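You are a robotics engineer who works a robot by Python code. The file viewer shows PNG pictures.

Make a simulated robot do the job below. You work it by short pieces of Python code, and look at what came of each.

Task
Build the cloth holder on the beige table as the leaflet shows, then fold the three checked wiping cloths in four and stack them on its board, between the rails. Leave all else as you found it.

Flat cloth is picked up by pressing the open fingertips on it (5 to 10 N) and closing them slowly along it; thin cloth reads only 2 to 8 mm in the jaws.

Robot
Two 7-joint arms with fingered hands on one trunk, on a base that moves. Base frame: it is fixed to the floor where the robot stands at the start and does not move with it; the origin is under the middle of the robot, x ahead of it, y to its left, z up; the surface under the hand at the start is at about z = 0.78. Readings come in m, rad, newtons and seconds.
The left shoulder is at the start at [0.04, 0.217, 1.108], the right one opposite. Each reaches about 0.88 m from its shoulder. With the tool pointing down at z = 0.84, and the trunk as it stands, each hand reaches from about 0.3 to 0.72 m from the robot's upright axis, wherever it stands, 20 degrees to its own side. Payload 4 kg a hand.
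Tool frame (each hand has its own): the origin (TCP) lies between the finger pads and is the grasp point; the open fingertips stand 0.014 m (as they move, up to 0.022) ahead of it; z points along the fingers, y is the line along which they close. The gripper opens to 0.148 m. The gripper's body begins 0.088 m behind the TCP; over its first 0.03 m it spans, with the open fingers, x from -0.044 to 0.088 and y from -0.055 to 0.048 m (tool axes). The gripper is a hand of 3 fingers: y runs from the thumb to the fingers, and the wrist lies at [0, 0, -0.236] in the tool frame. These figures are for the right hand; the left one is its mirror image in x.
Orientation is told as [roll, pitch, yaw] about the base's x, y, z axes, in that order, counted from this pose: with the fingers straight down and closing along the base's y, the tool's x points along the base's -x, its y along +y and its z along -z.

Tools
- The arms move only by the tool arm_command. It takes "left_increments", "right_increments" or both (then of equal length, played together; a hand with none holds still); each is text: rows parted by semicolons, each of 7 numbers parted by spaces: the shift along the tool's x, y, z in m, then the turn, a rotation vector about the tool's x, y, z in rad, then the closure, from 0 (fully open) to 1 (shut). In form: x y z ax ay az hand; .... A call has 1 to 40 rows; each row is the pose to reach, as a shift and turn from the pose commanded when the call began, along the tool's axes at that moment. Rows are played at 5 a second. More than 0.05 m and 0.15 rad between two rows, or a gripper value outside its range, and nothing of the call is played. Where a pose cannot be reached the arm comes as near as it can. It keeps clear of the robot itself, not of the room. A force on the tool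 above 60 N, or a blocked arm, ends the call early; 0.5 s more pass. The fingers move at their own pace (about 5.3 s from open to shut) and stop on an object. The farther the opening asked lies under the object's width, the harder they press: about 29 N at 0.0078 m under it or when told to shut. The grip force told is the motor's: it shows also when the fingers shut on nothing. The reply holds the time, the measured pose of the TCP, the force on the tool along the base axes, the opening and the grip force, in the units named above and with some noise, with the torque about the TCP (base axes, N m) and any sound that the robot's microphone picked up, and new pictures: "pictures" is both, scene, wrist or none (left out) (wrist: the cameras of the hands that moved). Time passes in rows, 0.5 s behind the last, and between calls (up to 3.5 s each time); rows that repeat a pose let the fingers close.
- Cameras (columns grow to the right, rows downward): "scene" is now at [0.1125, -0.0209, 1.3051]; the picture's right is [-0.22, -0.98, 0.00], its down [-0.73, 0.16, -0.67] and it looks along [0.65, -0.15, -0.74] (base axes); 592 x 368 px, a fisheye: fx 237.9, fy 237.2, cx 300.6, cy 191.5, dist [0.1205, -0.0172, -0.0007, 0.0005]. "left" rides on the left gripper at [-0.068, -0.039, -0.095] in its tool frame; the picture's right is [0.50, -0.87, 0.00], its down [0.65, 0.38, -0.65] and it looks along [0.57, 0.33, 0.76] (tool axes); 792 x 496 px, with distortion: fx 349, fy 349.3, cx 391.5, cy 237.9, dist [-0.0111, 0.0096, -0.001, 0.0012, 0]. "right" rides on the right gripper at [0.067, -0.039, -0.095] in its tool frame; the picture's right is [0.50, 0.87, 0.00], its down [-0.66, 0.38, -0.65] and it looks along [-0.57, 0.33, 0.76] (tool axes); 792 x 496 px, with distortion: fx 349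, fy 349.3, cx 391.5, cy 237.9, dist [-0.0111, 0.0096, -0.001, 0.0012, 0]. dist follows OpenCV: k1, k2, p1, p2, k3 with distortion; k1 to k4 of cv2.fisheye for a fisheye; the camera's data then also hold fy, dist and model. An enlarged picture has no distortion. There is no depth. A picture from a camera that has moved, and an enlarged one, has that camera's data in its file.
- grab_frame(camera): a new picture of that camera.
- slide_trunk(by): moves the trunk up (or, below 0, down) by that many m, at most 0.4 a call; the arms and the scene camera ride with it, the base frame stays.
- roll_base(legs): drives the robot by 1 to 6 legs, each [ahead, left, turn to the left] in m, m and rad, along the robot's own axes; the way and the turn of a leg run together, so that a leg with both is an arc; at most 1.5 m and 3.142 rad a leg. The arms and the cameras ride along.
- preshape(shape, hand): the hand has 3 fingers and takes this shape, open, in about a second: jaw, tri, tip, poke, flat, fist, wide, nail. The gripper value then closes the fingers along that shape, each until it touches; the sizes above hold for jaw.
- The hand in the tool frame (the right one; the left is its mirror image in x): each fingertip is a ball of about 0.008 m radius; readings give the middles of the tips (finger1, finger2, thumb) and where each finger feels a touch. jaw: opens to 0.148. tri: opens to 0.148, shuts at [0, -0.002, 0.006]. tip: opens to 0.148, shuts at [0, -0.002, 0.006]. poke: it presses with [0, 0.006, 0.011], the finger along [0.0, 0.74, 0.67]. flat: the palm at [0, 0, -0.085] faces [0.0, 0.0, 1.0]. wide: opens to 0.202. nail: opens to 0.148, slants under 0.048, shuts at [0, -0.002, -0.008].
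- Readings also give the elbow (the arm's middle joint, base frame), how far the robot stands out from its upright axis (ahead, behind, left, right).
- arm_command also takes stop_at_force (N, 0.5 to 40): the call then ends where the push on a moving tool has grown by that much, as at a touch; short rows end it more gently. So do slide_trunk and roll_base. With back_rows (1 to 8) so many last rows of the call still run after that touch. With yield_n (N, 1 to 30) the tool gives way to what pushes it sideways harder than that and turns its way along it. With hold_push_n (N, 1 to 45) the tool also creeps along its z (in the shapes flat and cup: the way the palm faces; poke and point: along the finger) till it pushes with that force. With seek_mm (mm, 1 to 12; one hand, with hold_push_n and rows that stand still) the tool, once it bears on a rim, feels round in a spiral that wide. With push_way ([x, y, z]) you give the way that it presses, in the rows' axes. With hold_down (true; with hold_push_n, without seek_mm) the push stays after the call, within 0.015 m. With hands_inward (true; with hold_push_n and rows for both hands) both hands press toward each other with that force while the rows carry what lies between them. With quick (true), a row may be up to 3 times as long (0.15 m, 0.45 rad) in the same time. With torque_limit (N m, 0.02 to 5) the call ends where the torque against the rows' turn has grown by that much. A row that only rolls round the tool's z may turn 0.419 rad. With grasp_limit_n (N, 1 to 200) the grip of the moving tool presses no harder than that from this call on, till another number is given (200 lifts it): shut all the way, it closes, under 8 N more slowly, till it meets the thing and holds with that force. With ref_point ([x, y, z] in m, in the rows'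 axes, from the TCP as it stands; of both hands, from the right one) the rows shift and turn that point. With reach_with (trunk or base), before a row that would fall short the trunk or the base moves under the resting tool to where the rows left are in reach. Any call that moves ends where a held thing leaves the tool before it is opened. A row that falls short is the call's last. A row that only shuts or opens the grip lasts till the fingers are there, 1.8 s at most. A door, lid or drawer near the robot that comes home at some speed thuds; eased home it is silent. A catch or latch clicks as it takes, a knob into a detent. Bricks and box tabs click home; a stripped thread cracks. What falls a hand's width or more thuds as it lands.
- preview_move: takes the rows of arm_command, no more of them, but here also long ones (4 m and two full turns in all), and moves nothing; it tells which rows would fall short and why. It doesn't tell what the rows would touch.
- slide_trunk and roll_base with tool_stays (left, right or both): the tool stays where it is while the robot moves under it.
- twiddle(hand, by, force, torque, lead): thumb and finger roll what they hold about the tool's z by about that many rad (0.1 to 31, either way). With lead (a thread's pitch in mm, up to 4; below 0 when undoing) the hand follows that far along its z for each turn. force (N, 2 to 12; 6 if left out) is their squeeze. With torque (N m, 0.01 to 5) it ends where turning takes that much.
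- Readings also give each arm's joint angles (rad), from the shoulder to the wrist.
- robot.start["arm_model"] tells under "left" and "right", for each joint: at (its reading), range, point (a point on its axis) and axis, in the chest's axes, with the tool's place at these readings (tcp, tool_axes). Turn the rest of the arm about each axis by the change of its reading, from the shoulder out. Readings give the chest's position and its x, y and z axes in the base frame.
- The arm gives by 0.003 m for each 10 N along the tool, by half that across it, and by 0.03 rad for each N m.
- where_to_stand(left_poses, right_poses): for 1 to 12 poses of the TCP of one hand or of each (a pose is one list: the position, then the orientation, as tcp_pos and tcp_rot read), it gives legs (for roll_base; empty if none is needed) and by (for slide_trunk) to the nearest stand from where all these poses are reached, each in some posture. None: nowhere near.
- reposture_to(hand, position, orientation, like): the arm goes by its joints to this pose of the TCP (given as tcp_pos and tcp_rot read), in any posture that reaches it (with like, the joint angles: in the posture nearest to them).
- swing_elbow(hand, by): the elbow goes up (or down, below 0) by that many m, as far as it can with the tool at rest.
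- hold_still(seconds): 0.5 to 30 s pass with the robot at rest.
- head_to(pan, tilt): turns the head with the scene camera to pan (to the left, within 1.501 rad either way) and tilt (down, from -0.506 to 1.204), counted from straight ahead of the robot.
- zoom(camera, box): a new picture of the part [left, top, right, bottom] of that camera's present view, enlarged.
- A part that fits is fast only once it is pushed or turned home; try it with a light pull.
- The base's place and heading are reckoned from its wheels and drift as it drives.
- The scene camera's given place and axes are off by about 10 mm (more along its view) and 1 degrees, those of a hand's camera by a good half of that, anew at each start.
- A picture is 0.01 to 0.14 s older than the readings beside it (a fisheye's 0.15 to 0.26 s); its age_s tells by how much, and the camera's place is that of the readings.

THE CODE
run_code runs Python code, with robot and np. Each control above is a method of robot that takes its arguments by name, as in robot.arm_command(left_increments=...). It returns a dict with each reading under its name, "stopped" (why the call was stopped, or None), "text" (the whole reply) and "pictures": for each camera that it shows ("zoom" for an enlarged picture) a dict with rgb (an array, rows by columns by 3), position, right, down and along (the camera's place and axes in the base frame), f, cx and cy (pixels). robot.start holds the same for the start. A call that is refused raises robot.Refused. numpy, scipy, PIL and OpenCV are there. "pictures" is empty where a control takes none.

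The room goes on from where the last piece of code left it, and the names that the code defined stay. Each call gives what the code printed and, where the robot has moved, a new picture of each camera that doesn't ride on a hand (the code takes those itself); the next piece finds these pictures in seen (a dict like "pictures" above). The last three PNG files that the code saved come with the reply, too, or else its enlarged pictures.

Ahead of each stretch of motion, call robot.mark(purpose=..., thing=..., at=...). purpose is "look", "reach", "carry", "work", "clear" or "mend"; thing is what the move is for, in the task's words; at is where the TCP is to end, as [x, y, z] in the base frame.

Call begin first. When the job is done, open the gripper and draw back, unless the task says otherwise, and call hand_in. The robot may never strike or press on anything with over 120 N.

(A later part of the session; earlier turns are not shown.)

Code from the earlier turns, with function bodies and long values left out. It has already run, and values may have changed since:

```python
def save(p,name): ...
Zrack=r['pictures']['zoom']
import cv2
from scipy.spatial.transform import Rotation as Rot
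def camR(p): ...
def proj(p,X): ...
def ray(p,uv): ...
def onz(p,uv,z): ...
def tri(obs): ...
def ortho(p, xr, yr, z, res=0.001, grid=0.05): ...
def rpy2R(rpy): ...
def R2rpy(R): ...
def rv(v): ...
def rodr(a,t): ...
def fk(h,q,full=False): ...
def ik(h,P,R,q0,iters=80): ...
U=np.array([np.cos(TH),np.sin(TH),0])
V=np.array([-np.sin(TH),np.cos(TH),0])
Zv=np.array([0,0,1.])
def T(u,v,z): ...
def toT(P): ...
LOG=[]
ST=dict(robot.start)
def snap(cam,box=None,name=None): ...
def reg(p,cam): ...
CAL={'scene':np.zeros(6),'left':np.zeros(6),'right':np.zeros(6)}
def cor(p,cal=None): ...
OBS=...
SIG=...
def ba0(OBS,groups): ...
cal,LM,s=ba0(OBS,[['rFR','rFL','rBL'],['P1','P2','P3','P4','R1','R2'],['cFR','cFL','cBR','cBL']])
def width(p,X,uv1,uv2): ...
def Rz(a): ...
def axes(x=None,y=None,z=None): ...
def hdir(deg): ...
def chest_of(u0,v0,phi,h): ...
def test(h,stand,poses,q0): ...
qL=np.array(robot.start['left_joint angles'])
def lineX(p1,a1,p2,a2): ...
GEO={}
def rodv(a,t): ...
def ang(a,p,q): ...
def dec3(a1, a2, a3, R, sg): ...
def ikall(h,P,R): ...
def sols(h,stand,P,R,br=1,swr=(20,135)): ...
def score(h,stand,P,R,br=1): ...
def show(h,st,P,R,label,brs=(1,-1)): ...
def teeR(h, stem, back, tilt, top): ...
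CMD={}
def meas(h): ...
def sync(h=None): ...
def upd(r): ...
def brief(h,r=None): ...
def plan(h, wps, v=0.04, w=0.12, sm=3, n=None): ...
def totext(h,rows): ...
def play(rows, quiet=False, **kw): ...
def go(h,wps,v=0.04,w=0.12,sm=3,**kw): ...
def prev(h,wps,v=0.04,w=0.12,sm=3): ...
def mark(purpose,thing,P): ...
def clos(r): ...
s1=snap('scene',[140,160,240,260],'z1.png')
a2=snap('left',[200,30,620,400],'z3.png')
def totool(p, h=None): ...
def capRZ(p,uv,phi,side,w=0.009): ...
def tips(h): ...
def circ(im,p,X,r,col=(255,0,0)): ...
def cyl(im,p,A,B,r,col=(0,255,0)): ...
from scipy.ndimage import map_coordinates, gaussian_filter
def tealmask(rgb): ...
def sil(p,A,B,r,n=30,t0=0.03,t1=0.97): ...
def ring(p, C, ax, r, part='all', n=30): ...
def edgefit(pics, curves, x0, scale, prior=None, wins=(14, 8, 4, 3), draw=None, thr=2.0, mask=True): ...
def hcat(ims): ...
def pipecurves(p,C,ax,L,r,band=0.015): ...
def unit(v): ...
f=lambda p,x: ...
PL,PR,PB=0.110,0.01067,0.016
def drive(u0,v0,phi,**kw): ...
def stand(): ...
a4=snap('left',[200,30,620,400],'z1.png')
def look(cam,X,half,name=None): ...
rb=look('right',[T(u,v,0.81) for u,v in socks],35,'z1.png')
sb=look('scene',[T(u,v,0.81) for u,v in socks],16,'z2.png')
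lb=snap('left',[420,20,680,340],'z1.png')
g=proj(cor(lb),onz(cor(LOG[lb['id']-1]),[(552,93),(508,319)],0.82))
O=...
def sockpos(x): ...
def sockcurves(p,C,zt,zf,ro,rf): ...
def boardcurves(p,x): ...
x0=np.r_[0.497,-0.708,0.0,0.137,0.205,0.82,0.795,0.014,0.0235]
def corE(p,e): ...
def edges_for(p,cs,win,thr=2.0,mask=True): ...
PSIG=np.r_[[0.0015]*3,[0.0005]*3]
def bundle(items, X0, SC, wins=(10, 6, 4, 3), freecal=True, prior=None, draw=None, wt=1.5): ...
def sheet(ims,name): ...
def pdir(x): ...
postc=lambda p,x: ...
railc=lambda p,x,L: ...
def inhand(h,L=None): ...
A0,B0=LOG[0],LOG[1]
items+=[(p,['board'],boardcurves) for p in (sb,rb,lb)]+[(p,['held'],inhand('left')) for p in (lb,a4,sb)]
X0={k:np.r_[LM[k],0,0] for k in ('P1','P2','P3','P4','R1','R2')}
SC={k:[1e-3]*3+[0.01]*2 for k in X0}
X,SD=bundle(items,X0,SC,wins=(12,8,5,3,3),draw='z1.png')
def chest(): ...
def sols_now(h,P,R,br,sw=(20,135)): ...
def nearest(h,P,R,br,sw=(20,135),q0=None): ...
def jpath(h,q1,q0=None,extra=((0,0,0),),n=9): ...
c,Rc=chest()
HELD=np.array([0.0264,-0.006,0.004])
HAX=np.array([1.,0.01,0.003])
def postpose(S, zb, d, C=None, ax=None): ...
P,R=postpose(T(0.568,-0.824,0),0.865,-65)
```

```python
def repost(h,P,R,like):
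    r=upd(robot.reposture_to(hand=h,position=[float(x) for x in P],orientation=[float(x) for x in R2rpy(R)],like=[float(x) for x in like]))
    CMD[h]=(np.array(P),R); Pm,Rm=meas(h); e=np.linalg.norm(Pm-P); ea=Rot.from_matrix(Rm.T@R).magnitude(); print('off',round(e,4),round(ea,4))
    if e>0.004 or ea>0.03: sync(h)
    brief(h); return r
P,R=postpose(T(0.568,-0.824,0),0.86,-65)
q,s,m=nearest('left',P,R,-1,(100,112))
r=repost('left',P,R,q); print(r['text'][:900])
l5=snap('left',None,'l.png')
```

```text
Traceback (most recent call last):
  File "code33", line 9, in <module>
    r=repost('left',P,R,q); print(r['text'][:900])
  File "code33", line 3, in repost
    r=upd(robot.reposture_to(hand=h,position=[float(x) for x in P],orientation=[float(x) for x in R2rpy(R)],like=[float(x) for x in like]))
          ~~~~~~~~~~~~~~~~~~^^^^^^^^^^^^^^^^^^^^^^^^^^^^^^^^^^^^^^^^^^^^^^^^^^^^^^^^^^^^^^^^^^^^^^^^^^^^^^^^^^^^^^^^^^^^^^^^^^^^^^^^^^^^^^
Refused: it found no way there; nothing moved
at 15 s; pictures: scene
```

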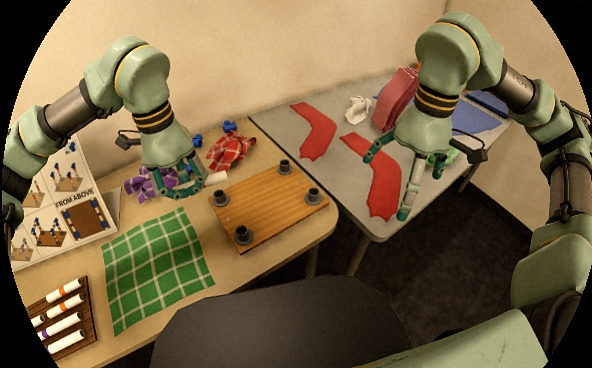

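```python
def jwps(h,q1,P1,R1,n=12,lift=0.0):
    # tool poses along the joint path, pinned to the commanded start and the goal
    c,Rc=chest(); q0=np.array(ST[h+'_joint angles']); P0,R0=CMD[h]; out=[]
    F=[fk(h,q0+(q1-q0)*t) for t in np.linspace(0,1,n+1)]; F=[(c+Rc@p,Rc@r) for p,r in F]
    d0=P0-F[0][0]; d1=P1-F[-1][0]; e0=Rot.from_matrix(R0@F[0][1].T).as_rotvec(); e1=Rot.from_matrix(R1@F[-1][1].T).as_rotvec()
    for i in range(1,n+1):
        t=i/n; out.append((F[i][0]+d0*(1-t)+d1*t+Zv*lift*np.sin(np.pi*t),rv(e0*(1-t)+e1*t)@F[i][1],None))
    return out
r=prev('left',jwps('left',q,P,R))
r=prev('left',[(P,R,None)])
print(r.keys())
```

```text
36 every row is in reach
left fingertips at the last pose, as now bent (base frame): [[0.748, -0.662, 0.946], [0.748, -0.662, 0.935], [0.727, -0.684, 0.942]]
26 left hand would fall short: row 16, 17, 18, 19, 20, 21, 22, 23, 24, 25, 26 (row 16: joint 3, 5 at its end (1 is at the shoulder); short by 0.013 m and 0.14 rad; another posture of the arm reaches the last pose; with reach_with the robot looks for a place from which the rows are in reach)
left fingertips at the last pose, as now bent (base frame): [[0.748, -0.662, 0.946], [0.748, -0.662, 0.935], [0.727, -0.684, 0.942]]
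dict_keys(['stopped', 'text', 'left hand would fall short', 'left fingertips at the last pose, as now bent (base frame)', 'pictures'])
at 15 s; pictures: scene
```

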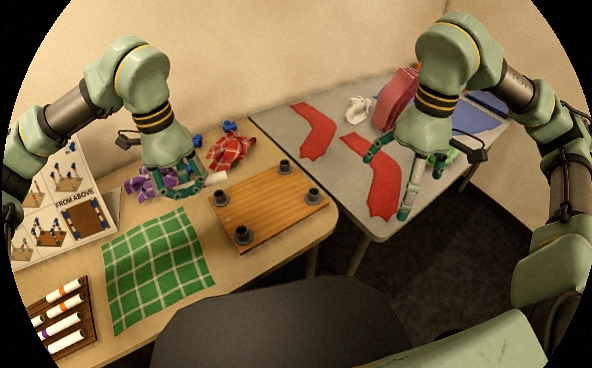

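```python
wp=jwps('left',q,P,R,lift=0.04)
r=prev('left',wp,w=0.135)
if 'every row' in r['text']:
    r=go('left',wp,w=0.135); print(r['text'][:600]); print(toT(ST['left_elbow']))
    l5=snap('left',None,'l.png')
```

```text
32 every row is in reach
left fingertips at the last pose, as now bent (base frame): [[0.748, -0.662, 0.946], [0.748, -0.662, 0.935], [0.727, -0.684, 0.942]]
left t=21.7 uvz [ 0.5618 -0.8221  0.9501] F [ 4.  -0.5  0.2] w 0.03 gf 29.2 q [ 0.73  0.21 -0.78  1.72 -2.86  0.61 -1.39] stopped: stopped in row 32 (left hand): the arm was blocked (forearm on something outside); the commanded pose is now the measured one
clock: 21.7
left_tcp_pos: [0.7311, -0.6759, 0.9501]
left_tcp_rot: [-1.347, -1.478, 0.379]
left_wrist_force: [4.0, 0.4, 0.2]
left_wrist_torque: [-0.1, -0.02, -0.66]
left_gripper_width: 0.03
left_gripper_force: 29.2
left_shape: jaw
left_fingertips: [[-0.0044, 0.01, 0.0005], [0.0057, 0.0101, -0.0003], [0.0005, -0.0203, 0.0036]]
left_touch: [[-0.0036, 0.0067, 0.0028], [0.0027, 0.0071, 0.0023], [0.0002, -0.016, 0.004]]
left_joint angles: [0.726, 0.206, -0.782, 1.723, -2.862, 0.606, -1.393]
left_elbow: [0.462, -0.26, 0.847]
right_tcp_pos: [0.4347, -0.8085, 0.9866]
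right_tcp_rot: [0.002, 0.002, -0.16
[ 0.3923 -0.3566  0.847 ]
at 22 s; pictures: scene, l.png
```

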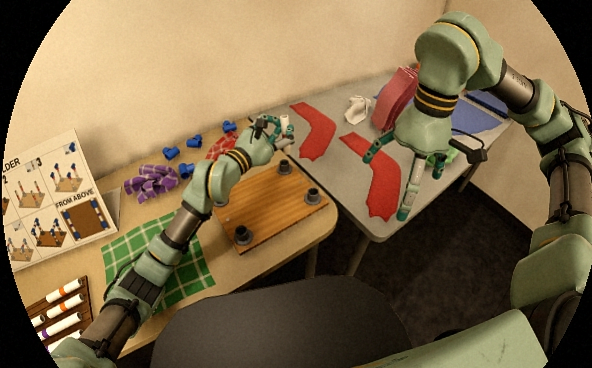

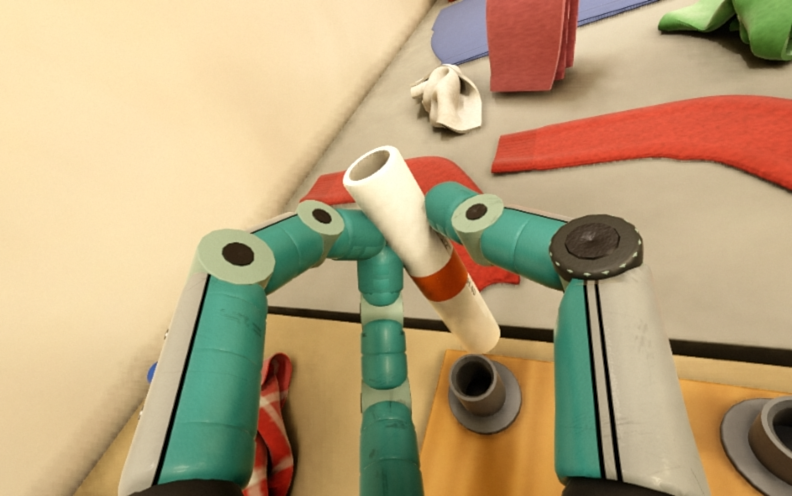

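```python
WP4=wp
mark('mend','orange post',meas('left')[0]+[0,0,0.14])
r=upd(robot.slide_trunk(by=0.14)); sync(); brief('left'); print(toT(ST['left_elbow']),ST['chest position'],ST['chest axes'])
sc=snap('scene'); g=look('scene',[T(0.36,-0.24,0.78),T(0.63,-0.52,0.78),T(0.36,-0.52,0.78),T(0.63,-0.24,0.78)],15,'z1.png')
```

```text
left t=24.1 uvz [ 0.5616 -0.8219  1.0893] F [ 4.2 -0.5 -0.2] w 0.03 gf 29.0 q [ 0.72  0.2  -0.78  1.72 -2.86  0.61 -1.4 ] stopped: None
[ 0.3903 -0.3561  0.986 ] [0.1301, -0.4798, 1.2436] [[0.9865, -0.1639, -0.0041], [0.1639, 0.9865, 0.0013], [0.0039, -0.002, 1.0]]
at 24 s; pictures: scene, z1.png
```

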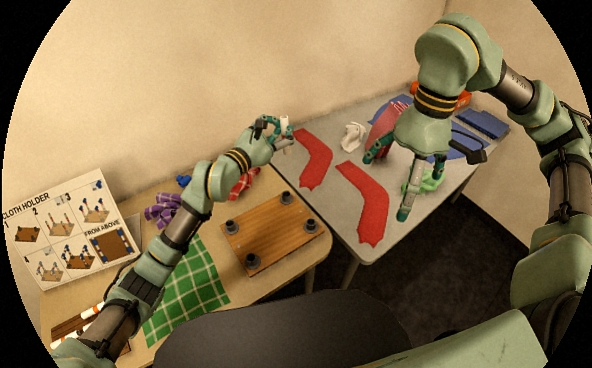

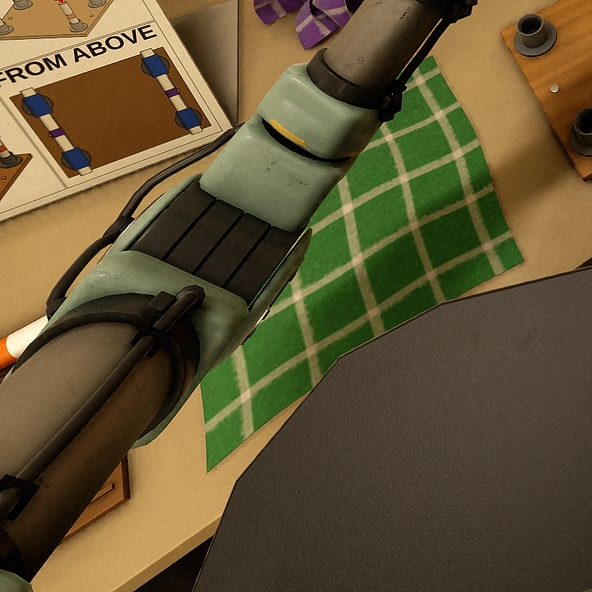

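```python
def simarm(h,q0,poses,c,Rc,lam=0.02,Wq=None,sub=2,wrot=0.3,pull=0.0,qrest=None):
    q=np.array(q0,float); lo,hi=GEO[h]['lo'],GEO[h]['hi']; Wq=np.ones(7) if Wq is None else Wq; out=[]
    p0,r0=fk(h,q); 
    for P,R in poses:
        Pl=Rc.T@(P-c); Rl=Rc.T@R
        for it in range(sub*3):
            p,Rt,pts,axs=fk(h,q,True); e=np.r_[Pl-p,wrot*Rot.from_matrix(Rl@Rt.T).as_rotvec()]
            J=np.vstack([np.cross(axs,p-pts).T,wrot*axs.T])*Wq
            for k in range(3):
                Ji=J.T@np.linalg.inv(J@J.T+lam**2*np.eye(6)); dq=Ji@e*0.5
                if pull: dq+=(np.eye(7)-Ji@J)@((qrest-q)*pull)
                dq=dq*Wq; blk=((q<=lo+1e-6)&(dq<0))|((q>=hi-1e-6)&(dq>0))
                if not blk.any(): break
                J=J.copy(); J[:,blk]=0
            dq*=min(1,0.15/max(abs(dq).max(),1e-9)); q=np.clip(q+dq,lo,hi)
        out.append((q.copy(),np.linalg.norm(e),c+Rc@pts[3]))
    return out
def line(h,qa,qb,n=20):
    Pa,Ra=fk(h,qa); Pb,Rb=fk(h,qb); d=Rot.from_matrix(Ra.T@Rb).as_rotvec(); return [(Pa+(Pb-Pa)*t,Ra@rv(d*t)) for t in np.linspace(0,1,n+1)[1:]]
qs=[qL,np.array([1.471,0.579,-1.45,1.74,-2.32,2.028,0.698]),np.array([1.37,0.576,-1.468,1.723,-2.368,1.937,0.728]),np.array([1.67,0.56,-1.385,1.9,-2.2,2.205,0.805])]
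for i in range(3):
    print(np.round(simarm('left',qs[i],line('left',qs[i],qs[i+1]),np.zeros(3),np.eye(3))[-1][0],2),qs[i+1])
c,Rc=chest(); c0=c-[0,0,0.141]
ps_=[(w[0],w[1]) for w in WP4]; dense=[]
prevp=(c0+Rc@fk('left',qs[3])[0],Rc@fk('left',qs[3])[1])
for p_ in ps_:
    d=Rot.from_matrix(prevp[1].T@p_[1]).as_rotvec()
    dense+=[(prevp[0]+(p_[0]-prevp[0])*t,prevp[1]@rv(d*t)) for t in (1/3,2/3,1)]; prevp=p_
for o in simarm('left',qs[3],dense,c0,Rc)[2::3]: print(np.round(o[0],2),round(o[1],4),np.round(toT(o[2]),2))
```

```text
[ 1.45  0.58 -1.42  1.74 -2.35  2.06  0.68] [ 1.471  0.579 -1.45   1.74  -2.32   2.028  0.698]
[ 1.37  0.58 -1.46  1.72 -2.37  1.94  0.73] [ 1.37   0.576 -1.468  1.723 -2.368  1.937  0.728]
[ 1.66  0.56 -1.37  1.9  -2.21  2.22  0.8 ] [ 1.67   0.56  -1.385  1.9   -2.2    2.205  0.805]
[ 1.61  0.53 -1.35  1.86 -2.12  2.05  0.49] 0.0014 [ 0.5  -0.29  1.12]
[ 1.54  0.49 -1.3   1.84 -2.04  1.91  0.21] 0.0013 [ 0.5 -0.3  1.1]
[ 1.47  0.46 -1.23  1.82 -1.97  1.77 -0.05] 0.0013 [ 0.5  -0.31  1.08]
[ 1.39  0.43 -1.17  1.81 -1.92  1.62 -0.29] 0.0012 [ 0.5  -0.32  1.05]
[ 1.3   0.39 -1.1   1.8  -1.88  1.47 -0.5 ] 0.0011 [ 0.49 -0.33  1.03]
[ 1.22  0.36 -1.04  1.79 -1.88  1.31 -0.7 ] 0.001 [ 0.48 -0.34  1.  ]
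[ 1.14  0.33 -1.    1.78 -1.9   1.13 -0.88] 0.001 [ 0.47 -0.34  0.97]
[ 1.07  0.31 -0.98  1.77 -1.97  0.95 -1.03] 0.0009 [ 0.46 -0.35  0.95]
[ 1.    0.3  -0.97  1.76 -2.09  0.77 -1.13] 0.001 [ 0.45 -0.35  0.93]
[ 0.93  0.29 -0.96  1.74 -2.33  0.62 -1.16] 0.001 [ 0.44 -0.35  0.9 ]
[ 0.84  0.26 -0.91  1.72 -2.67  0.56 -1.19] 0.0011 [ 0.42 -0.35  0.88]
[ 0.64  0.12 -0.66  1.69 -2.86  0.61 -1.62] 0.0016 [ 0.37 -0.37  0.83]
at 24 s; pictures: none, as the robot has not moved
```

```python
def simrows(h,rows,q0=None,**kw):
    c,Rc=chest(); q0=np.array(ST[h+'_joint angles']) if q0 is None else q0
    p,r=fk(h,q0); P0,R0=CMD[h]; dP=c+Rc@p-P0; dR=Rc@r@R0.T
    return simarm(h,q0,[(P+dP,dR@R) for P,R,g in rows],c,Rc,**kw)
def report(h,rows,step=0,**kw):
    o=simrows(h,rows,**kw); Q=np.array([x[0] for x in o]); E=np.array([x[2] for x in o]); m=np.minimum(Q-GEO[h]['lo'],GEO[h]['hi']-Q)
    if step:
        for i in list(range(0,len(o),step))+[len(o)-1]: print(i,np.round(Q[i],2),'tcp',np.round(toT(rows[i][0]),3),'el',np.round(toT(E[i]),2))
    return dict(n=len(rows),q=np.round(Q[-1],2),margin=round(float(m.min()),2),j=int(np.argmin(m.min(0)))+1,err=round(float(max(x[1] for x in o)),4),elbz=round(float(E[:,2].min()),3),elb=np.round(toT(E[-1]),2),dq=round(float(abs(np.diff(Q,axis=0)).max()),2) if len(Q)>1 else 0,tcpz=round(float(min(r[0][2] for r in rows)),3))
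P,R=postpose(T(0.568,-0.824,0),0.865,-72)
Q,E,s,M=sols_now('left',P,R,-1)
for i in range(0,len(Q),2):
    rows=plan('left',jwps('left',Q[i],P,R),w=0.12); print(s[i].round(),np.round(Q[i],2),report('left',rows))
# wrist outline
c,Rc=chest(); _,_,pts,axs=fk('left',ST['left_joint angles'],True); Wc=meas('left')[0]-0.2357*meas('left')[1][:,2]
g=look('scene',[Wc,meas('left')[0]],35); im=g['rgb'].copy()
for r_ in (0.05,0.065): circ(im,cor(g),Wc,r_)
save(im,'z1.png')
```

```text
24.0 [ 0.52  0.08 -0.6   1.3   1.65 -0.39  0.5 ] {'n': 55, 'q': array([ 0.41, -0.4 ,  0.21,  1.33, -2.4 ,  1.13,  2.97]), 'margin': 0.0, 'j': 2, 'err': 0.0013, 'elbz': 0.935, 'elb': array([ 0.23, -0.5 ,  0.95]), 'dq': 0.13, 'tcpz': 0.946}
36.0 [ 0.59  0.17 -0.79  1.3   1.81 -0.22  0.41] {'n': 55, 'q': array([ 0.41, -0.39,  0.19,  1.33, -2.38,  1.11,  2.99]), 'margin': 0.01, 'j': 5, 'err': 0.0012, 'elbz': 0.932, 'elb': array([ 0.23, -0.49,  0.94]), 'dq': 0.13, 'tcpz': 0.946}
48.0 [ 0.68  0.24 -0.99  1.3   2.5  -0.08 -0.2 ] {'n': 55, 'q': array([ 0.69,  0.25, -1.01,  1.33, -0.45,  0.05,  2.7 ]), 'margin': 0.01, 'j': 5, 'err': 0.0014, 'elbz': 0.937, 'elb': array([ 0.38, -0.34,  0.98]), 'dq': 0.16, 'tcpz': 0.946}
60.0 [ 0.78  0.29 -1.19  1.3  -1.94 -0.14 -1.87] {'n': 8, 'q': array([ 0.72,  0.27, -1.07,  1.33, -2.49, -0.05, -1.45]), 'margin': 0.01, 'j': 5, 'err': 0.0013, 'elbz': 0.983, 'elb': array([ 0.39, -0.34,  0.98]), 'dq': 0.17, 'tcpz': 0.946}
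72.0 [ 0.89  0.32 -1.4   1.3  -1.57 -0.3  -2.01] {'n': 8, 'q': array([ 0.72,  0.27, -1.08,  1.33, -2.44, -0.05, -1.49]), 'margin': 0.02, 'j': 5, 'err': 0.0018, 'elbz': 0.984, 'elb': array([ 0.39, -0.34,  0.98]), 'dq': 0.21, 'tcpz': 0.946}
84.0 [ 1.01  0.32 -1.62  1.3  -1.37 -0.46 -1.96] {'n': 9, 'q': array([ 0.72,  0.27, -1.08,  1.33, -2.41, -0.06, -1.52]), 'margin': 0.01, 'j': 5, 'err': 0.0019, 'elbz': 0.984, 'elb': array([ 0.39, -0.34,  0.98]), 'dq': 0.21, 'tcpz': 0.946}
96.0 [ 1.12  0.31 -1.83  1.3  -1.22 -0.63 -1.88] {'n': 11, 'q': array([ 0.72,  0.27, -1.08,  1.33, -2.37, -0.06, -1.56]), 'margin': 0.01, 'j': 5, 'err': 0.0019, 'elbz': 0.984, 'elb': array([ 0.39, -0.34,  0.98]), 'dq': 0.2, 'tcpz': 0.946}
108.0 [ 1.23  0.27 -2.04  1.3  -1.07 -0.79 -1.77] {'n': 12, 'q': array([ 0.72,  0.27, -1.09,  1.33, -2.34, -0.06, -1.59]), 'margin': 0.01, 'j': 5, 'err': 0.0019, 'elbz': 0.985, 'elb': array([ 0.39, -0.33,  0.98]), 'dq': 0.18, 'tcpz': 0.946}
120.0 [ 1.32  0.21 -2.24  1.3  -0.92 -0.95 -1.65] {'n': 14, 'q': array([ 0.72,  0.28, -1.09,  1.33, -2.31, -0.06, -1.62]), 'margin': 0.01, 'j': 5, 'err': 0.0019, 'elbz': 0.985, 'elb': array([ 0.39, -0.33,  0.98]), 'dq': 0.17, 'tcpz': 0.946}
132.0 [ 1.4   0.13 -2.43  1.3  -0.77 -1.1  -1.53] {'n': 16, 'q': array([ 0.72,  0.28, -1.09,  1.33, -2.28, -0.06, -1.64]), 'margin': 0.01, 'j': 5, 'err': 0.0018, 'elbz': 0.985, 'elb': array([ 0.39, -0.33,  0.99]), 'dq': 0.16, 'tcpz': 0.946}
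at 24 s; pictures: z1.png
```

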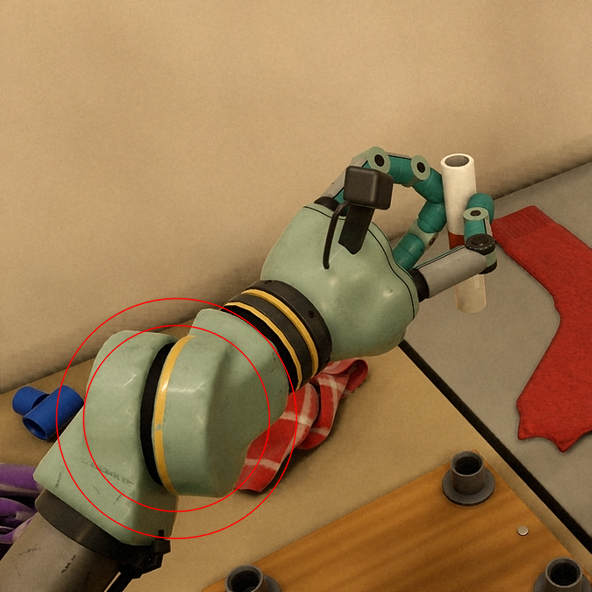

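```python
P,R=postpose(T(0.568,-0.824,0),0.87,-72)
q,s,m=nearest('left',P,R,-1,(100,112)); print(q,s); jpath('left',q,extra=((0,0,0),(0.082,0,0)),n=5)
try:
    r=repost('left',P,R,q); print(toT(ST['left_elbow']),ST['chest position']); l5=snap('left',None,'l.png')
except robot.Refused as e: print(e)
```

```text
[ 1.185   0.2957 -1.9353  1.3166 -1.1233 -0.7041 -1.8436] 102.0
0.00 [ 0.558 -0.819  1.092] [ 0.551 -0.821  1.011] wr [ 0.47 -0.6   1.1 ] el [ 0.39 -0.36  0.99]
0.25 [ 0.477 -0.869  1.07 ] [ 0.471 -0.871  0.988] wr [ 0.46 -0.63  1.07] el [ 0.41 -0.36  1.01]
0.50 [ 0.449 -0.879  1.035] [ 0.441 -0.883  0.954] wr [ 0.45 -0.64  1.02] el [ 0.43 -0.37  1.04]
0.75 [ 0.484 -0.864  0.992] [ 0.475 -0.868  0.911] wr [ 0.47 -0.63  0.98] el [ 0.45 -0.36  1.07]
1.00 [ 0.573 -0.818  0.951] [ 0.572 -0.818  0.869] wr [ 0.5  -0.59  0.95] el [ 0.47 -0.36  1.1 ]
off 0.0007 0.0043
left t=27.7 uvz [ 0.5731 -0.8185  0.9511] F [ 3.8 -1.   0.3] w 0.03 gf 28.6 q [ 1.17  0.31 -1.89  1.35 -1.13 -0.67 -1.9 ] stopped: None
[ 0.4672 -0.3522  1.095 ] [0.1305, -0.4797, 1.2428]
at 28 s; pictures: scene, l.png
```

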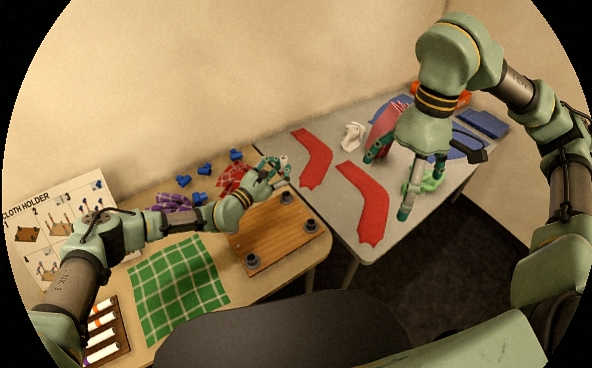

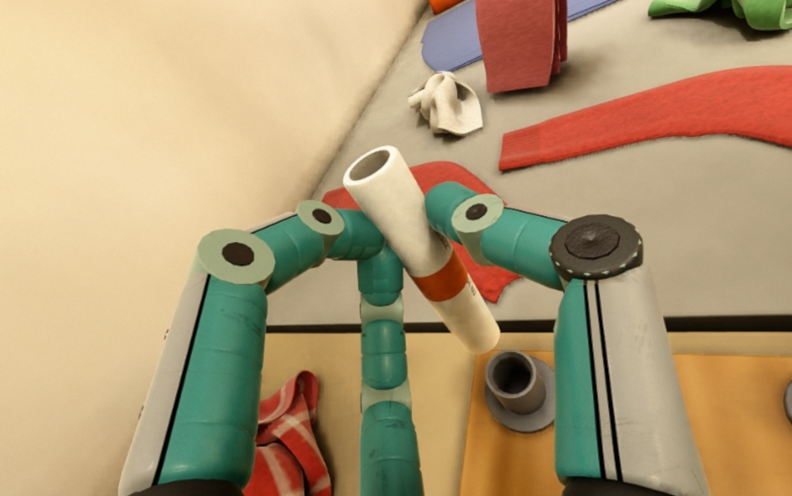

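```python
l6=snap('left',[320,130,620,450],'z1.png')
BRp=T(0.568,-0.824,0.82)
s6=look('scene',[BRp-0.03*Zv,BRp+0.17*Zv,T(0.43,-0.825,0.8),T(0.43,-0.615,0.8)],10,'z2.png')
r6=look('right',[BRp-0.03*Zv,BRp+0.17*Zv,T(0.43,-0.825,0.8)],25,'z3.png')
```

```text
at 28 s; pictures: z1.png, z2.png, z3.png
```

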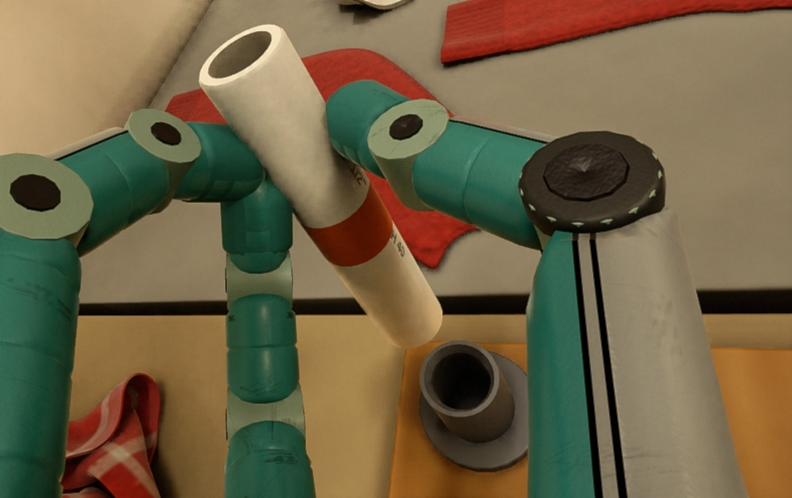

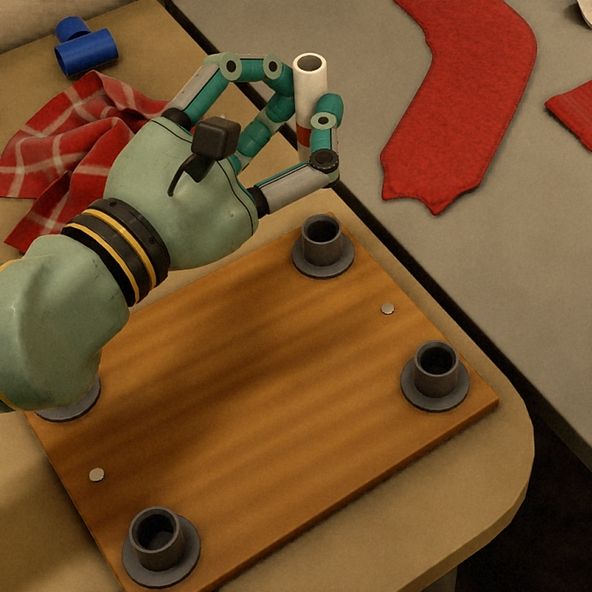

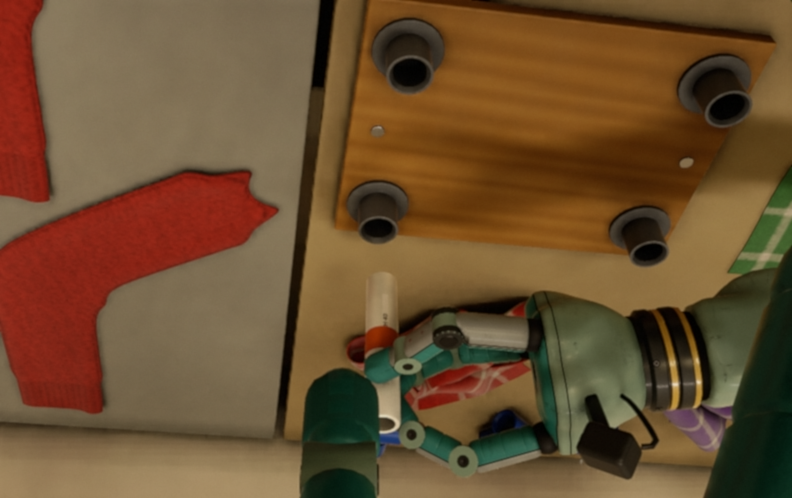

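```python
OBS+=[(sb,'sL',(136,374)),(sb,'sR',(474,202)),(rb,'sR',(70,216)),(lb,'sL',(240,169)),(s6,'sL',(97,475)),(s6,'sR',(387,309)),(r6,'sR',(377,131)),(r6,'sL',(686,162)),
(sb,'BR',(399,113)),(sb,'FR',(530,245)),(sb,'BL',(91,255)),(sb,'FL',(200,426)),(rb,'FR',(128,154)),(rb,'BL',(517,400)),(lb,'BL',(400,114)),(lb,'FR',(331,465)),(l6,'BR',(459,379)),
(s6,'BR',(321,229)),(s6,'FR',(436,359)),(s6,'FL',(153,530)),(r6,'FR',(409,73)),(r6,'BR',(379,228)),(r6,'FL',(728,108)),(r6,'BL',(649,252)),(l6,'top',(240,55)),(s6,'top',(309,63)),(r6,'top',(386,424)),(l6,'bot',(412,316)),(r6,'bot',(381,282))]
cal,LM1,s=ba0(OBS,[['rFR','rFL','rBL'],['P1','P2','P3','P4','R1','R2'],['cFR','cFL','cBR','cBL'],['BR','FR','BL','FL'],['sL','sR']])
print(cal); print(np.round(s.fun[:2*len(OBS)].reshape(-1,2).T*1.5,1)[:,28:])
for k in ('P1','cFL','BR','FR','BL','FL','sL','sR','top','bot'): print(k,toT(LM1[k]))
CAL.update(cal)
def sockcurves(p,C,zt,zf,ro,rf):
    cs=[ring(p,C+zt*Zv,Zv,ro,'back',14)]+sil(p,C+zf*Zv,C+zt*Zv,ro,6,0.15,0.85)
    cs.append(ring(p,C+(zf-0.003)*Zv,Zv,rf,'front',16)); return cs
ctr=toT(np.mean([LM1[k] for k in ('BR','FR','BL','FL')],0))
P,R=meas('left'); hc=R.T@((LM1['top']+LM1['bot'])/2-P); ha=R.T@unit(LM1['bot']-LM1['top']); print(hc,ha)
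items=[(p,[k],postc) for k,ps_ in dict(P1=[A0,Zrack,a2,s1],P2=[A0,Zrack,s1,a4],P3=[B0,Zrack,a2,a4],P4=[B0,Zrack,a2]).items() for p in ps_]
items+=[(p,[k,'RL'],railc) for k,ps_ in dict(R1=[A0,Zrack,B0],R2=[A0,Zrack,B0]).items() for p in ps_]
def bsub(idx): return lambda p,x:[c for i in idx for c in sockcurves(p,sockpos(x)[i],*x[5:9])]
items+=[(sb,['board'],bsub([0,1,2,3])),(rb,['board'],bsub([1,2])),(lb,['board'],bsub([2])),(l6,['board'],bsub([0])),(s6,['board'],bsub([0,1,3])),(r6,['board'],bsub([0,1,2,3]))]+[(p,['held'],inhand('left')) for p in (lb,a4,l6,s6,r6)]
X0={k:np.r_[LM1[k],0,0] for k in ('P1','P2','P3','P4','R1','R2')}
X0.update(RL=[0.22],board=[ctr[0],ctr[1],0.003,0.14,0.21,ctr[2],ctr[2]-0.025,0.0145,0.0235],held=np.r_[hc,ha[1:]])
X,SD=bundle(items,X0,SC,wins=(6,4,3,2.5,2.5),draw=None)
for k in X:
    if not isinstance(k,tuple) and k[0] not in 'PR': print(k,X[k],SD[k])
print(toT(X['P1'][:3]),[toT(c) for c in sockpos(X['board'])])
ITEMS=items
def overlay(ps_,X,items,name):
    ims={}
    for p,bl,fn in items:
        if not any(p is z for z in ps_): continue
        im=ims.setdefault(p['id'],p['rgb'].copy()); q=corE(p,X.get('cal'+p['cam'],CAL[p['cam']])+X[(p['cam'],p['st']['clock'])])
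        for c in fn(q,*[X[b] for b in bl]): cv2.polylines(im,[np.round(proj(q,c)*8).clip(-1e6,1e6).astype(np.int32)],False,(0,255,0),1,cv2.LINE_AA,3)
    sheet(list(ims.values()),name)
overlay([l6,s6,r6,lb],X,items,'z1.png')
```

```text
{'scene': array([ 0.0088, -0.0099,  0.0034, -0.0031,  0.0073,  0.013 ]), 'left': array([-0.0046, -0.0137,  0.0033, -0.0036, -0.0011, -0.0057]), 'right': array([-0.0021, -0.0008, -0.0025,  0.0059, -0.0015, -0.0062])}
[[-0.4 -0.8  0.2  0.3  0.7  1.1  0.3  0.5 -1.  -1.1 -0.1 -1.7 -0.8  1.1  0.2 -0.7  0.2  1.1  0.1  1.8  0.6 -0.9  0.1 -0.4 -0.4  0.7  0.   0.  -0. ]
 [ 0.2 -0.8 -0.3 -0.2 -0.7 -0.5 -0.3 -0.8  0.4  0.5 -1.   0.4 -1.1 -0.9  0.4  0.2  0.2  0.2 -0.8 -1.   1.3  1.2 -0.5  0.8 -0.1  0.9 -0.1  0.   0. ]]
P1 [0.53   0.0102 0.7988]
cFL [ 0.3642 -0.2397  0.7802]
BR [ 0.5689 -0.8243  0.8196]
FR [ 0.4298 -0.8246  0.8196]
BL [ 0.5679 -0.6153  0.8195]
FL [ 0.4285 -0.6149  0.8196]
sL [ 0.4975 -0.605   0.7916]
sR [ 0.4988 -0.8346  0.7915]
top [ 0.5696 -0.8223  0.9786]
bot [ 0.5701 -0.823   0.8696]
[ 0.027  -0.0041  0.003 ] [0.9998 0.0133 0.0116]
median px [0.57, 0.11, 0.58, 0.12, 0.44, 0.29, 0.32, 0.36, 0.21, 0.18, 0.52, 0.55, 0.52, 0.2, 0.63, 0.41, 0.35, 0.68, 0.43, 0.38, 0.94, 0.33, 0.47, 0.28, 0.77, 0.4, 0.27, 0.41, 0.45, 0.43, 0.48, 0.56]
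board [ 0.4973 -0.719   0.0021  0.1395  0.2094  0.8212  0.7978  0.0139  0.0231] [0.0003 0.0005 0.0021 0.0002 0.0002 0.0006 0.0006 0.0001 0.0001]
held [ 0.0265 -0.0049  0.0032  0.0163 -0.0036] [0.0005 0.0004 0.0005 0.0021 0.002 ]
calleft [ 0.0044 -0.0111  0.0057 -0.003  -0.0025 -0.0081] [0.0016 0.0023 0.0018 0.0007 0.0004 0.0006]
calscene [ 0.0111 -0.007  -0.0019 -0.0005  0.0053  0.0118] [0.0017 0.0017 0.002  0.0011 0.0011 0.0008]
calright [ 0.0003 -0.0046 -0.0043  0.0053 -0.0022 -0.0071] [0.0018 0.0021 0.0019 0.0011 0.001  0.0007]
[0.5308 0.0093 0.8006] [array([ 0.5673, -0.8236,  0.    ]), array([ 0.4278, -0.8239,  0.    ]), array([ 0.5669, -0.6142,  0.    ]), array([ 0.4274, -0.6145,  0.    ])]
at 28 s; pictures: z1.png
```

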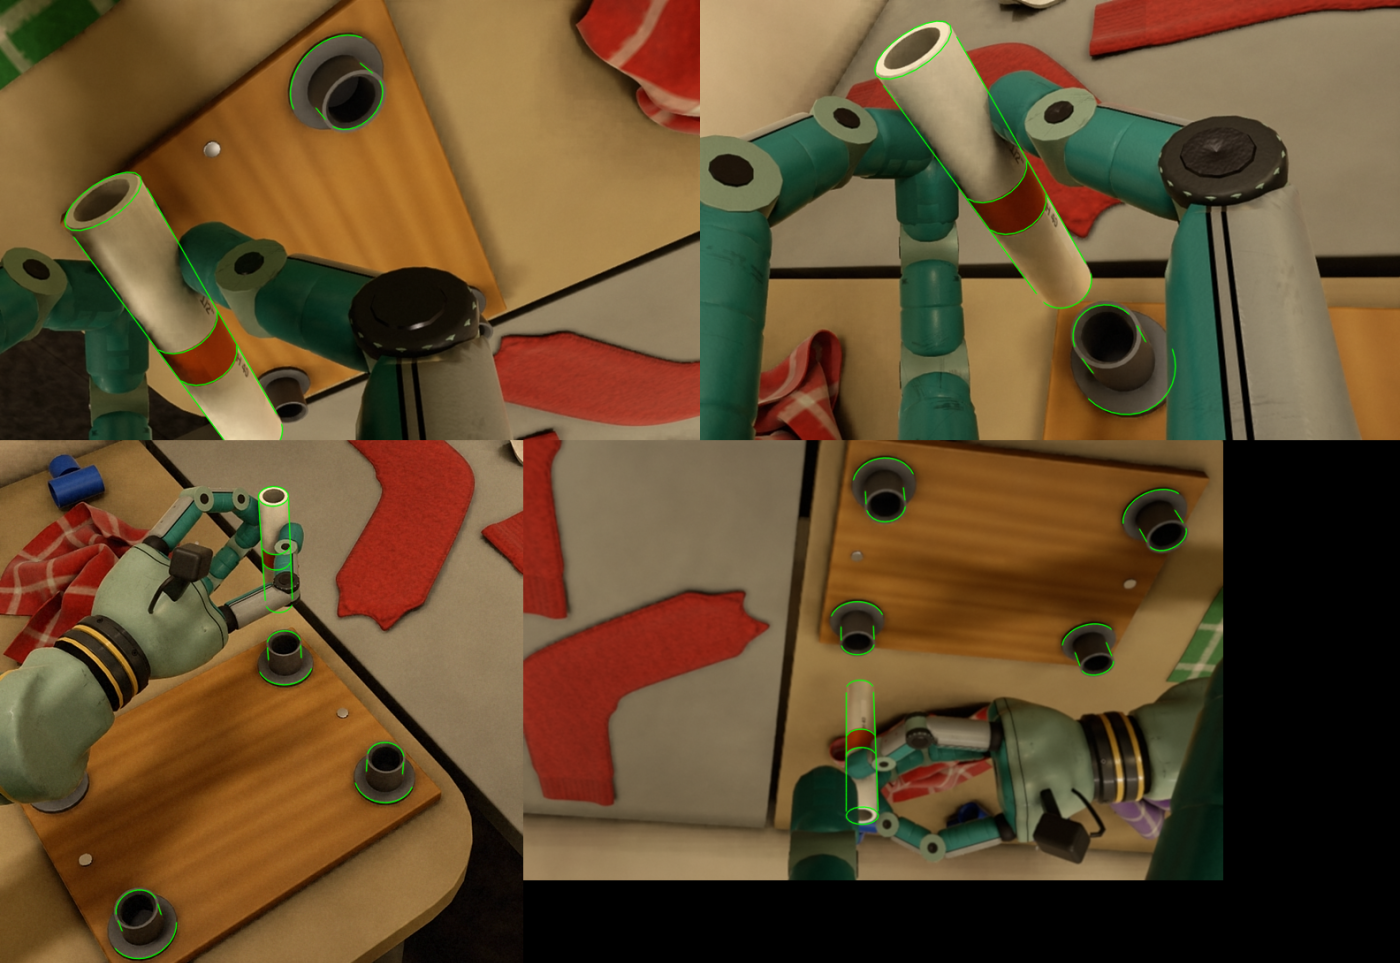

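```python
for k in CAL: CAL[k]=X['cal'+k].copy()
BOARD=X['board'].copy(); BOARD[3:5]=0.1398,0.2097; SOCK=sockpos(BOARD); ZT=0.8208
HELD=X['held'][:3].copy(); HAX=np.r_[1,X['held'][3:]]
def postnow():
    P,R=meas('left'); ax=R@unit(HAX); b=P+R@HELD+ax*PL/2; return b,ax
def aim(h,P,R):
    # add the steady tracking offset
    Pm,Rm=meas(h); return P+np.clip(CMD[h][0]-Pm,-0.002,0.002),R
mark('carry','orange post',postpose(SOCK[0],0.797,-72)[0])
rows=plan('left',[(*aim('left',*postpose(SOCK[0],ZT+0.006,-72)),None,0.02)],sm=2); print(report('left',rows))
r=play({'left':rows}); b,ax=postnow(); print(toT(b)-toT(SOCK[0]),toT(ax))
P,R=aim('left',*postpose(SOCK[0],ZT-0.028,-72)); P1,_=aim('left',*postpose(SOCK[0],ZT+0.003,-72))
r=go('left',[(P1,R,None,0.004),(P,R,None,0.004)],sm=0,stop_at_force=12); b,ax=postnow(); print(toT(b)-toT(SOCK[0]),toT(ax)); print(r['text'][:420]); print([k for k in r if 'sound' in k or 'heard' in k])
l7=snap('left',[320,130,620,450],'z1.png')
```

```text
{'n': 5, 'q': array([ 1.1 ,  0.26, -1.91,  1.2 , -1.27, -0.72, -1.74]), 'margin': 0.65, 'j': 3, 'err': 0.0005, 'elbz': 1.07, 'elb': array([ 0.45, -0.37,  1.07]), 'dq': 0.05, 'tcpz': 0.908}
left t=29.1 uvz [ 0.5708 -0.8189  0.9083] F [ 3.4 -0.4  1. ] w 0.03 gf 28.7 q [ 1.09  0.26 -1.9   1.21 -1.27 -0.71 -1.75] stopped: None
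[-0.0005  0.0007  0.8269] [ 0.0026  0.0085 -1.    ]
  off by left 0.0035 0.005
left t=31.4 uvz [ 0.5712 -0.8198  0.8776] F [4.5 0.3 6.1] w 0.03 gf 29.5 q [ 1.04  0.21 -1.92  1.06 -1.39 -0.77 -1.58] stopped: None
[-0.0004 -0.001   0.7962] [-0.0004 -0.0014 -1.    ]
clock: 31.4
left_tcp_pos: [0.7398, -0.6716, 0.8776]
left_tcp_rot: [-1.845, -1.553, 0.812]
left_wrist_force: [4.3, 1.3, 6.1]
left_wrist_torque: [-0.04, 0.06, -0.75]
left_gripper_width: 0.03
left_gripper_force: 29.5
left_shape: jaw
left_fingertips: [[-0.0049, 0.0104, -0.0005], [0.0045, 0.0096, 0.0002], [0.0005, -0.0203, 0.0036]]
left_touch: [[-0.003, 0.0079, 0.0031], [0.0034, 0.0066, 0.0037], [0.0001, -0.0164, 0.0038]]
[]
at 31 s; pictures: scene, z1.png
```

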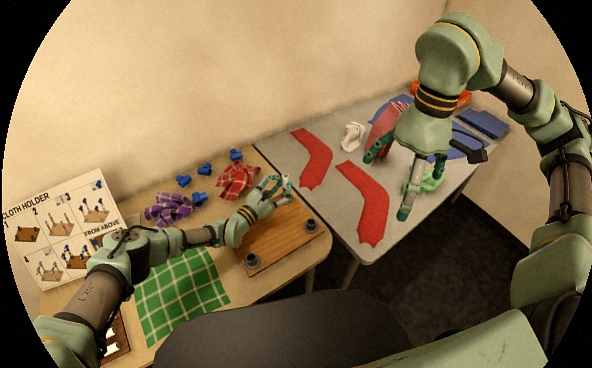

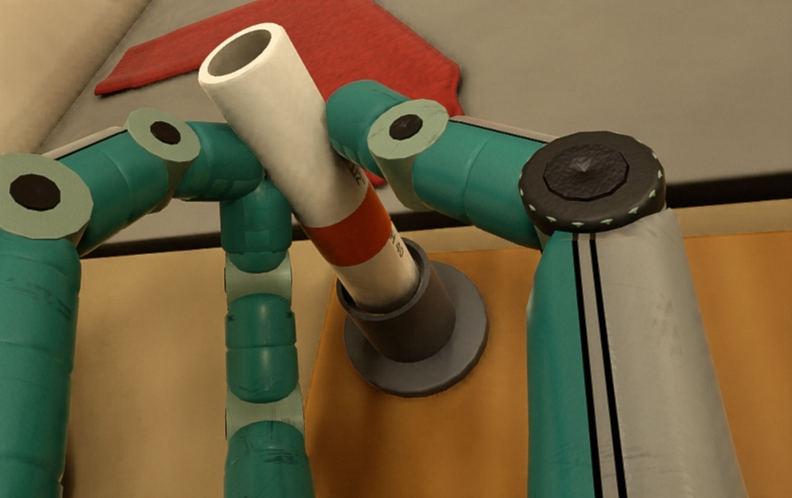

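```python
def extra(r):
    print({k:v for k,v in r.items() if not any(s in k for s in ('tcp_','wrist_','gripper_','shape','fingertips','joint','elbow','trunk','robot x','stands','chest','head','pictures','text','clock','touch','stopped'))})
mark('work','orange post',postpose(SOCK[0],0.793,-72)[0])
P,R=CMD['left']
r=go('left',[(P-0.014*Zv,R,None,0.002)],sm=0,stop_at_force=22); b,ax=postnow(); print(toT(b)-toT(SOCK[0]),toT(ax)); extra(r); print(ST['left_fingertips'],ST['left_wrist_torque'])
l8=snap('left',[320,130,620,450],'z1.png')
```

```text
off by left 0.0148 0.025
left t=33.3 uvz [ 0.5719 -0.8209  0.875 ] F [ 2.4  1.9 26.4] w 0.0297 gf 29.6 q [ 1.02  0.18 -1.93  0.99 -1.43 -0.8  -1.51] stopped: None
[ 0.0006 -0.0037  0.7937] [ 0.0031 -0.0213 -0.9998]
{'stops so far': 1}
[[-0.0072, 0.0096, 0.0009], [0.0036, 0.01, -0.0005], [-0.0011, -0.0207, 0.0041]] [-0.29, 0.16, -0.73]
at 33 s; pictures: scene, z1.png
```

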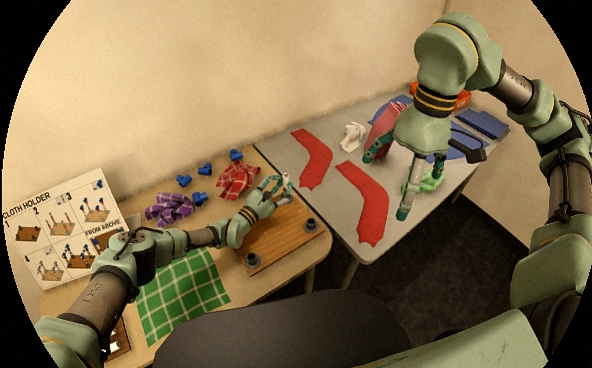

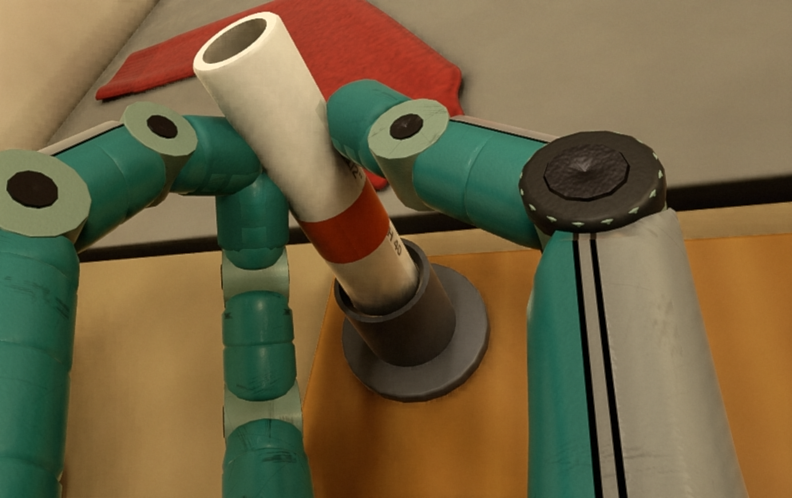

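```python
def standing(p,x): # upright post: x = u,v,z of its lower end, two tilts
    ax=unit(Zv+x[3]*U+x[4]*V); return pipecurves(p,T(*x[:3])+ax*PL/2,ax,PL,PR,PB)[:2]+[ring(p,T(*x[:3])+ax*PL,ax,PR,'all',20)]+[ring(p,T(*x[:3])+ax*(PL/2+s*PB/2),ax,PR,'front',10) for s in (1,-1)]
def postfit(ps_,S,z=0.795,draw=None,wins=(10,6,4,3)):
    X,SD=bundle([(p,['p'],standing) for p in ps_],{'p':np.r_[toT(S)[:2],z,0,0]},{'p':[1e-3]*3+[0.01]*2},freecal=False,draw=draw,wins=wins); print('post',X['p']-np.r_[toT(S)[:2],0,0,0],SD['p']); return X['p']
postfit([l7],SOCK[0]); postfit([l8],SOCK[0])
P,R=CMD['left']; P0=P+0.0175*Zv
r=go('left',[(P0,R,None,0.006),(P0+0.004*Zv,R,None,0.002,2),(P0+0.004*Zv,R,None,None,2)],sm=0); b,ax=postnow(); print(toT(b)-toT(SOCK[0]),toT(ax)); extra(r)
l9=snap('left',[320,130,620,450],'z1.png'); postfit([l9],SOCK[0])
```

```text
median px [0.37]
post [-0.0004  0.0024  0.7958  0.0143 -0.0408] [0.0006 0.0007 0.0006 0.0049 0.0064]
median px [0.41]
post [-0.0002  0.0022  0.7958  0.0156 -0.051 ] [0.0006 0.0007 0.0005 0.0048 0.0064]
left t=34.7 uvz [ 0.5717 -0.8189  0.8817] F [ 3.8 -1.2 -0.4] w 0.0294 gf 28.9 q [ 1.04  0.22 -1.92  1.09 -1.37 -0.75 -1.61] stopped: None
[-0.0001  0.0003  0.8003] [-0.0035  0.0029 -1.    ]
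{'left_mean force': [3.64, -0.07, -0.18], 'right_mean force': [-0.32, -0.09, -0.41], 'stops so far': 1}
median px [0.7]
post [ 0.0008  0.0008  0.7961 -0.0129  0.0109] [0.0007 0.0007 0.0006 0.0057 0.0079]
at 35 s; pictures: scene, z1.png
```

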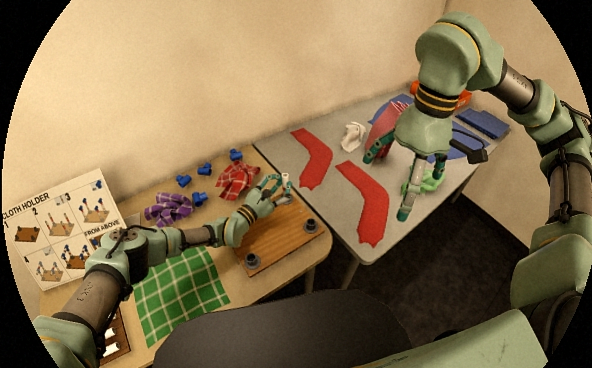

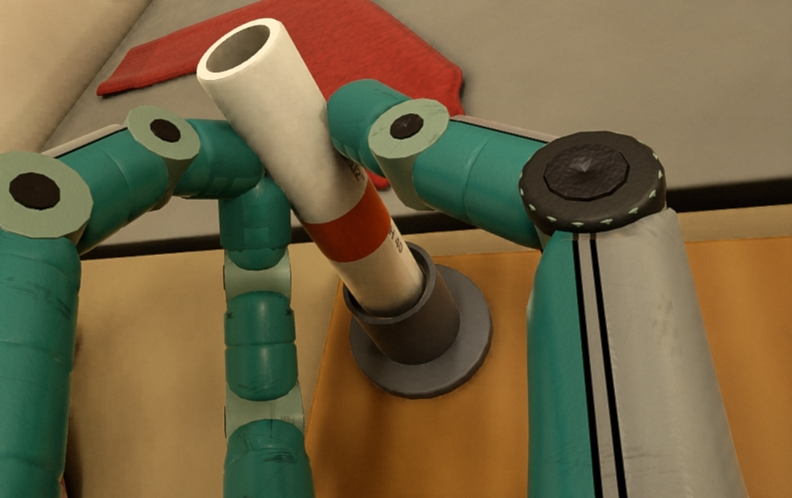

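```python
def postrel(i,cams=('left','right','scene'),z=0.797,draw='z1.png',ps_=None):
    S=SOCK[i]; ps_=ps_ or [look(cm,[S+0.79*Zv,S+0.92*Zv],{'scene':12,'left':50,'right':25}[cm]) for cm in cams]
    it=[(p,['p'],standing) for p in ps_]+[(p,['s'],lambda p,x:sockcurves(p,T(x[0],x[1],0),x[2],x[2]-0.0234,0.0139,0.0231)) for p in ps_]
    X,SD=bundle(it,{'p':np.r_[toT(S)[:2],z,0,0],'s':np.r_[toT(S)[:2],ZT]},{'p':[1e-3]*3+[0.01]*2,'s':1e-3},freecal=False,draw=draw,wins=(12,8,5,3,3))
    print('post-socket',X['p']-np.r_[X['s'],0,0],'socket',X['s']); return ps_,X
ps9,X9=postrel(0)
postrel(0,ps_=[l7],draw=None); postrel(0,ps_=[l8],draw=None); postrel(0,ps_=[l9],draw=None)
```

```text
median px [0.59, 0.57, 0.69, 0.68, 0.64, 1.37]
post-socket [ 0.0008 -0.0001 -0.0205 -0.0007 -0.0074] socket [ 0.5673 -0.8227  0.8217]
median px [0.55, 0.43]
post-socket [-0.0004  0.0017 -0.0279  0.0267 -0.063 ] socket [ 0.5667 -0.8218  0.8236]
median px [0.53, 0.47]
post-socket [-0.0005  0.0017 -0.0266  0.0272 -0.0685] socket [ 0.567  -0.8223  0.8224]
median px [0.64, 0.33]
post-socket [ 0.0027 -0.0026 -0.0251 -0.0079  0.0004] socket [ 0.5663 -0.8213  0.8249]
at 35 s; pictures: z1.png
```

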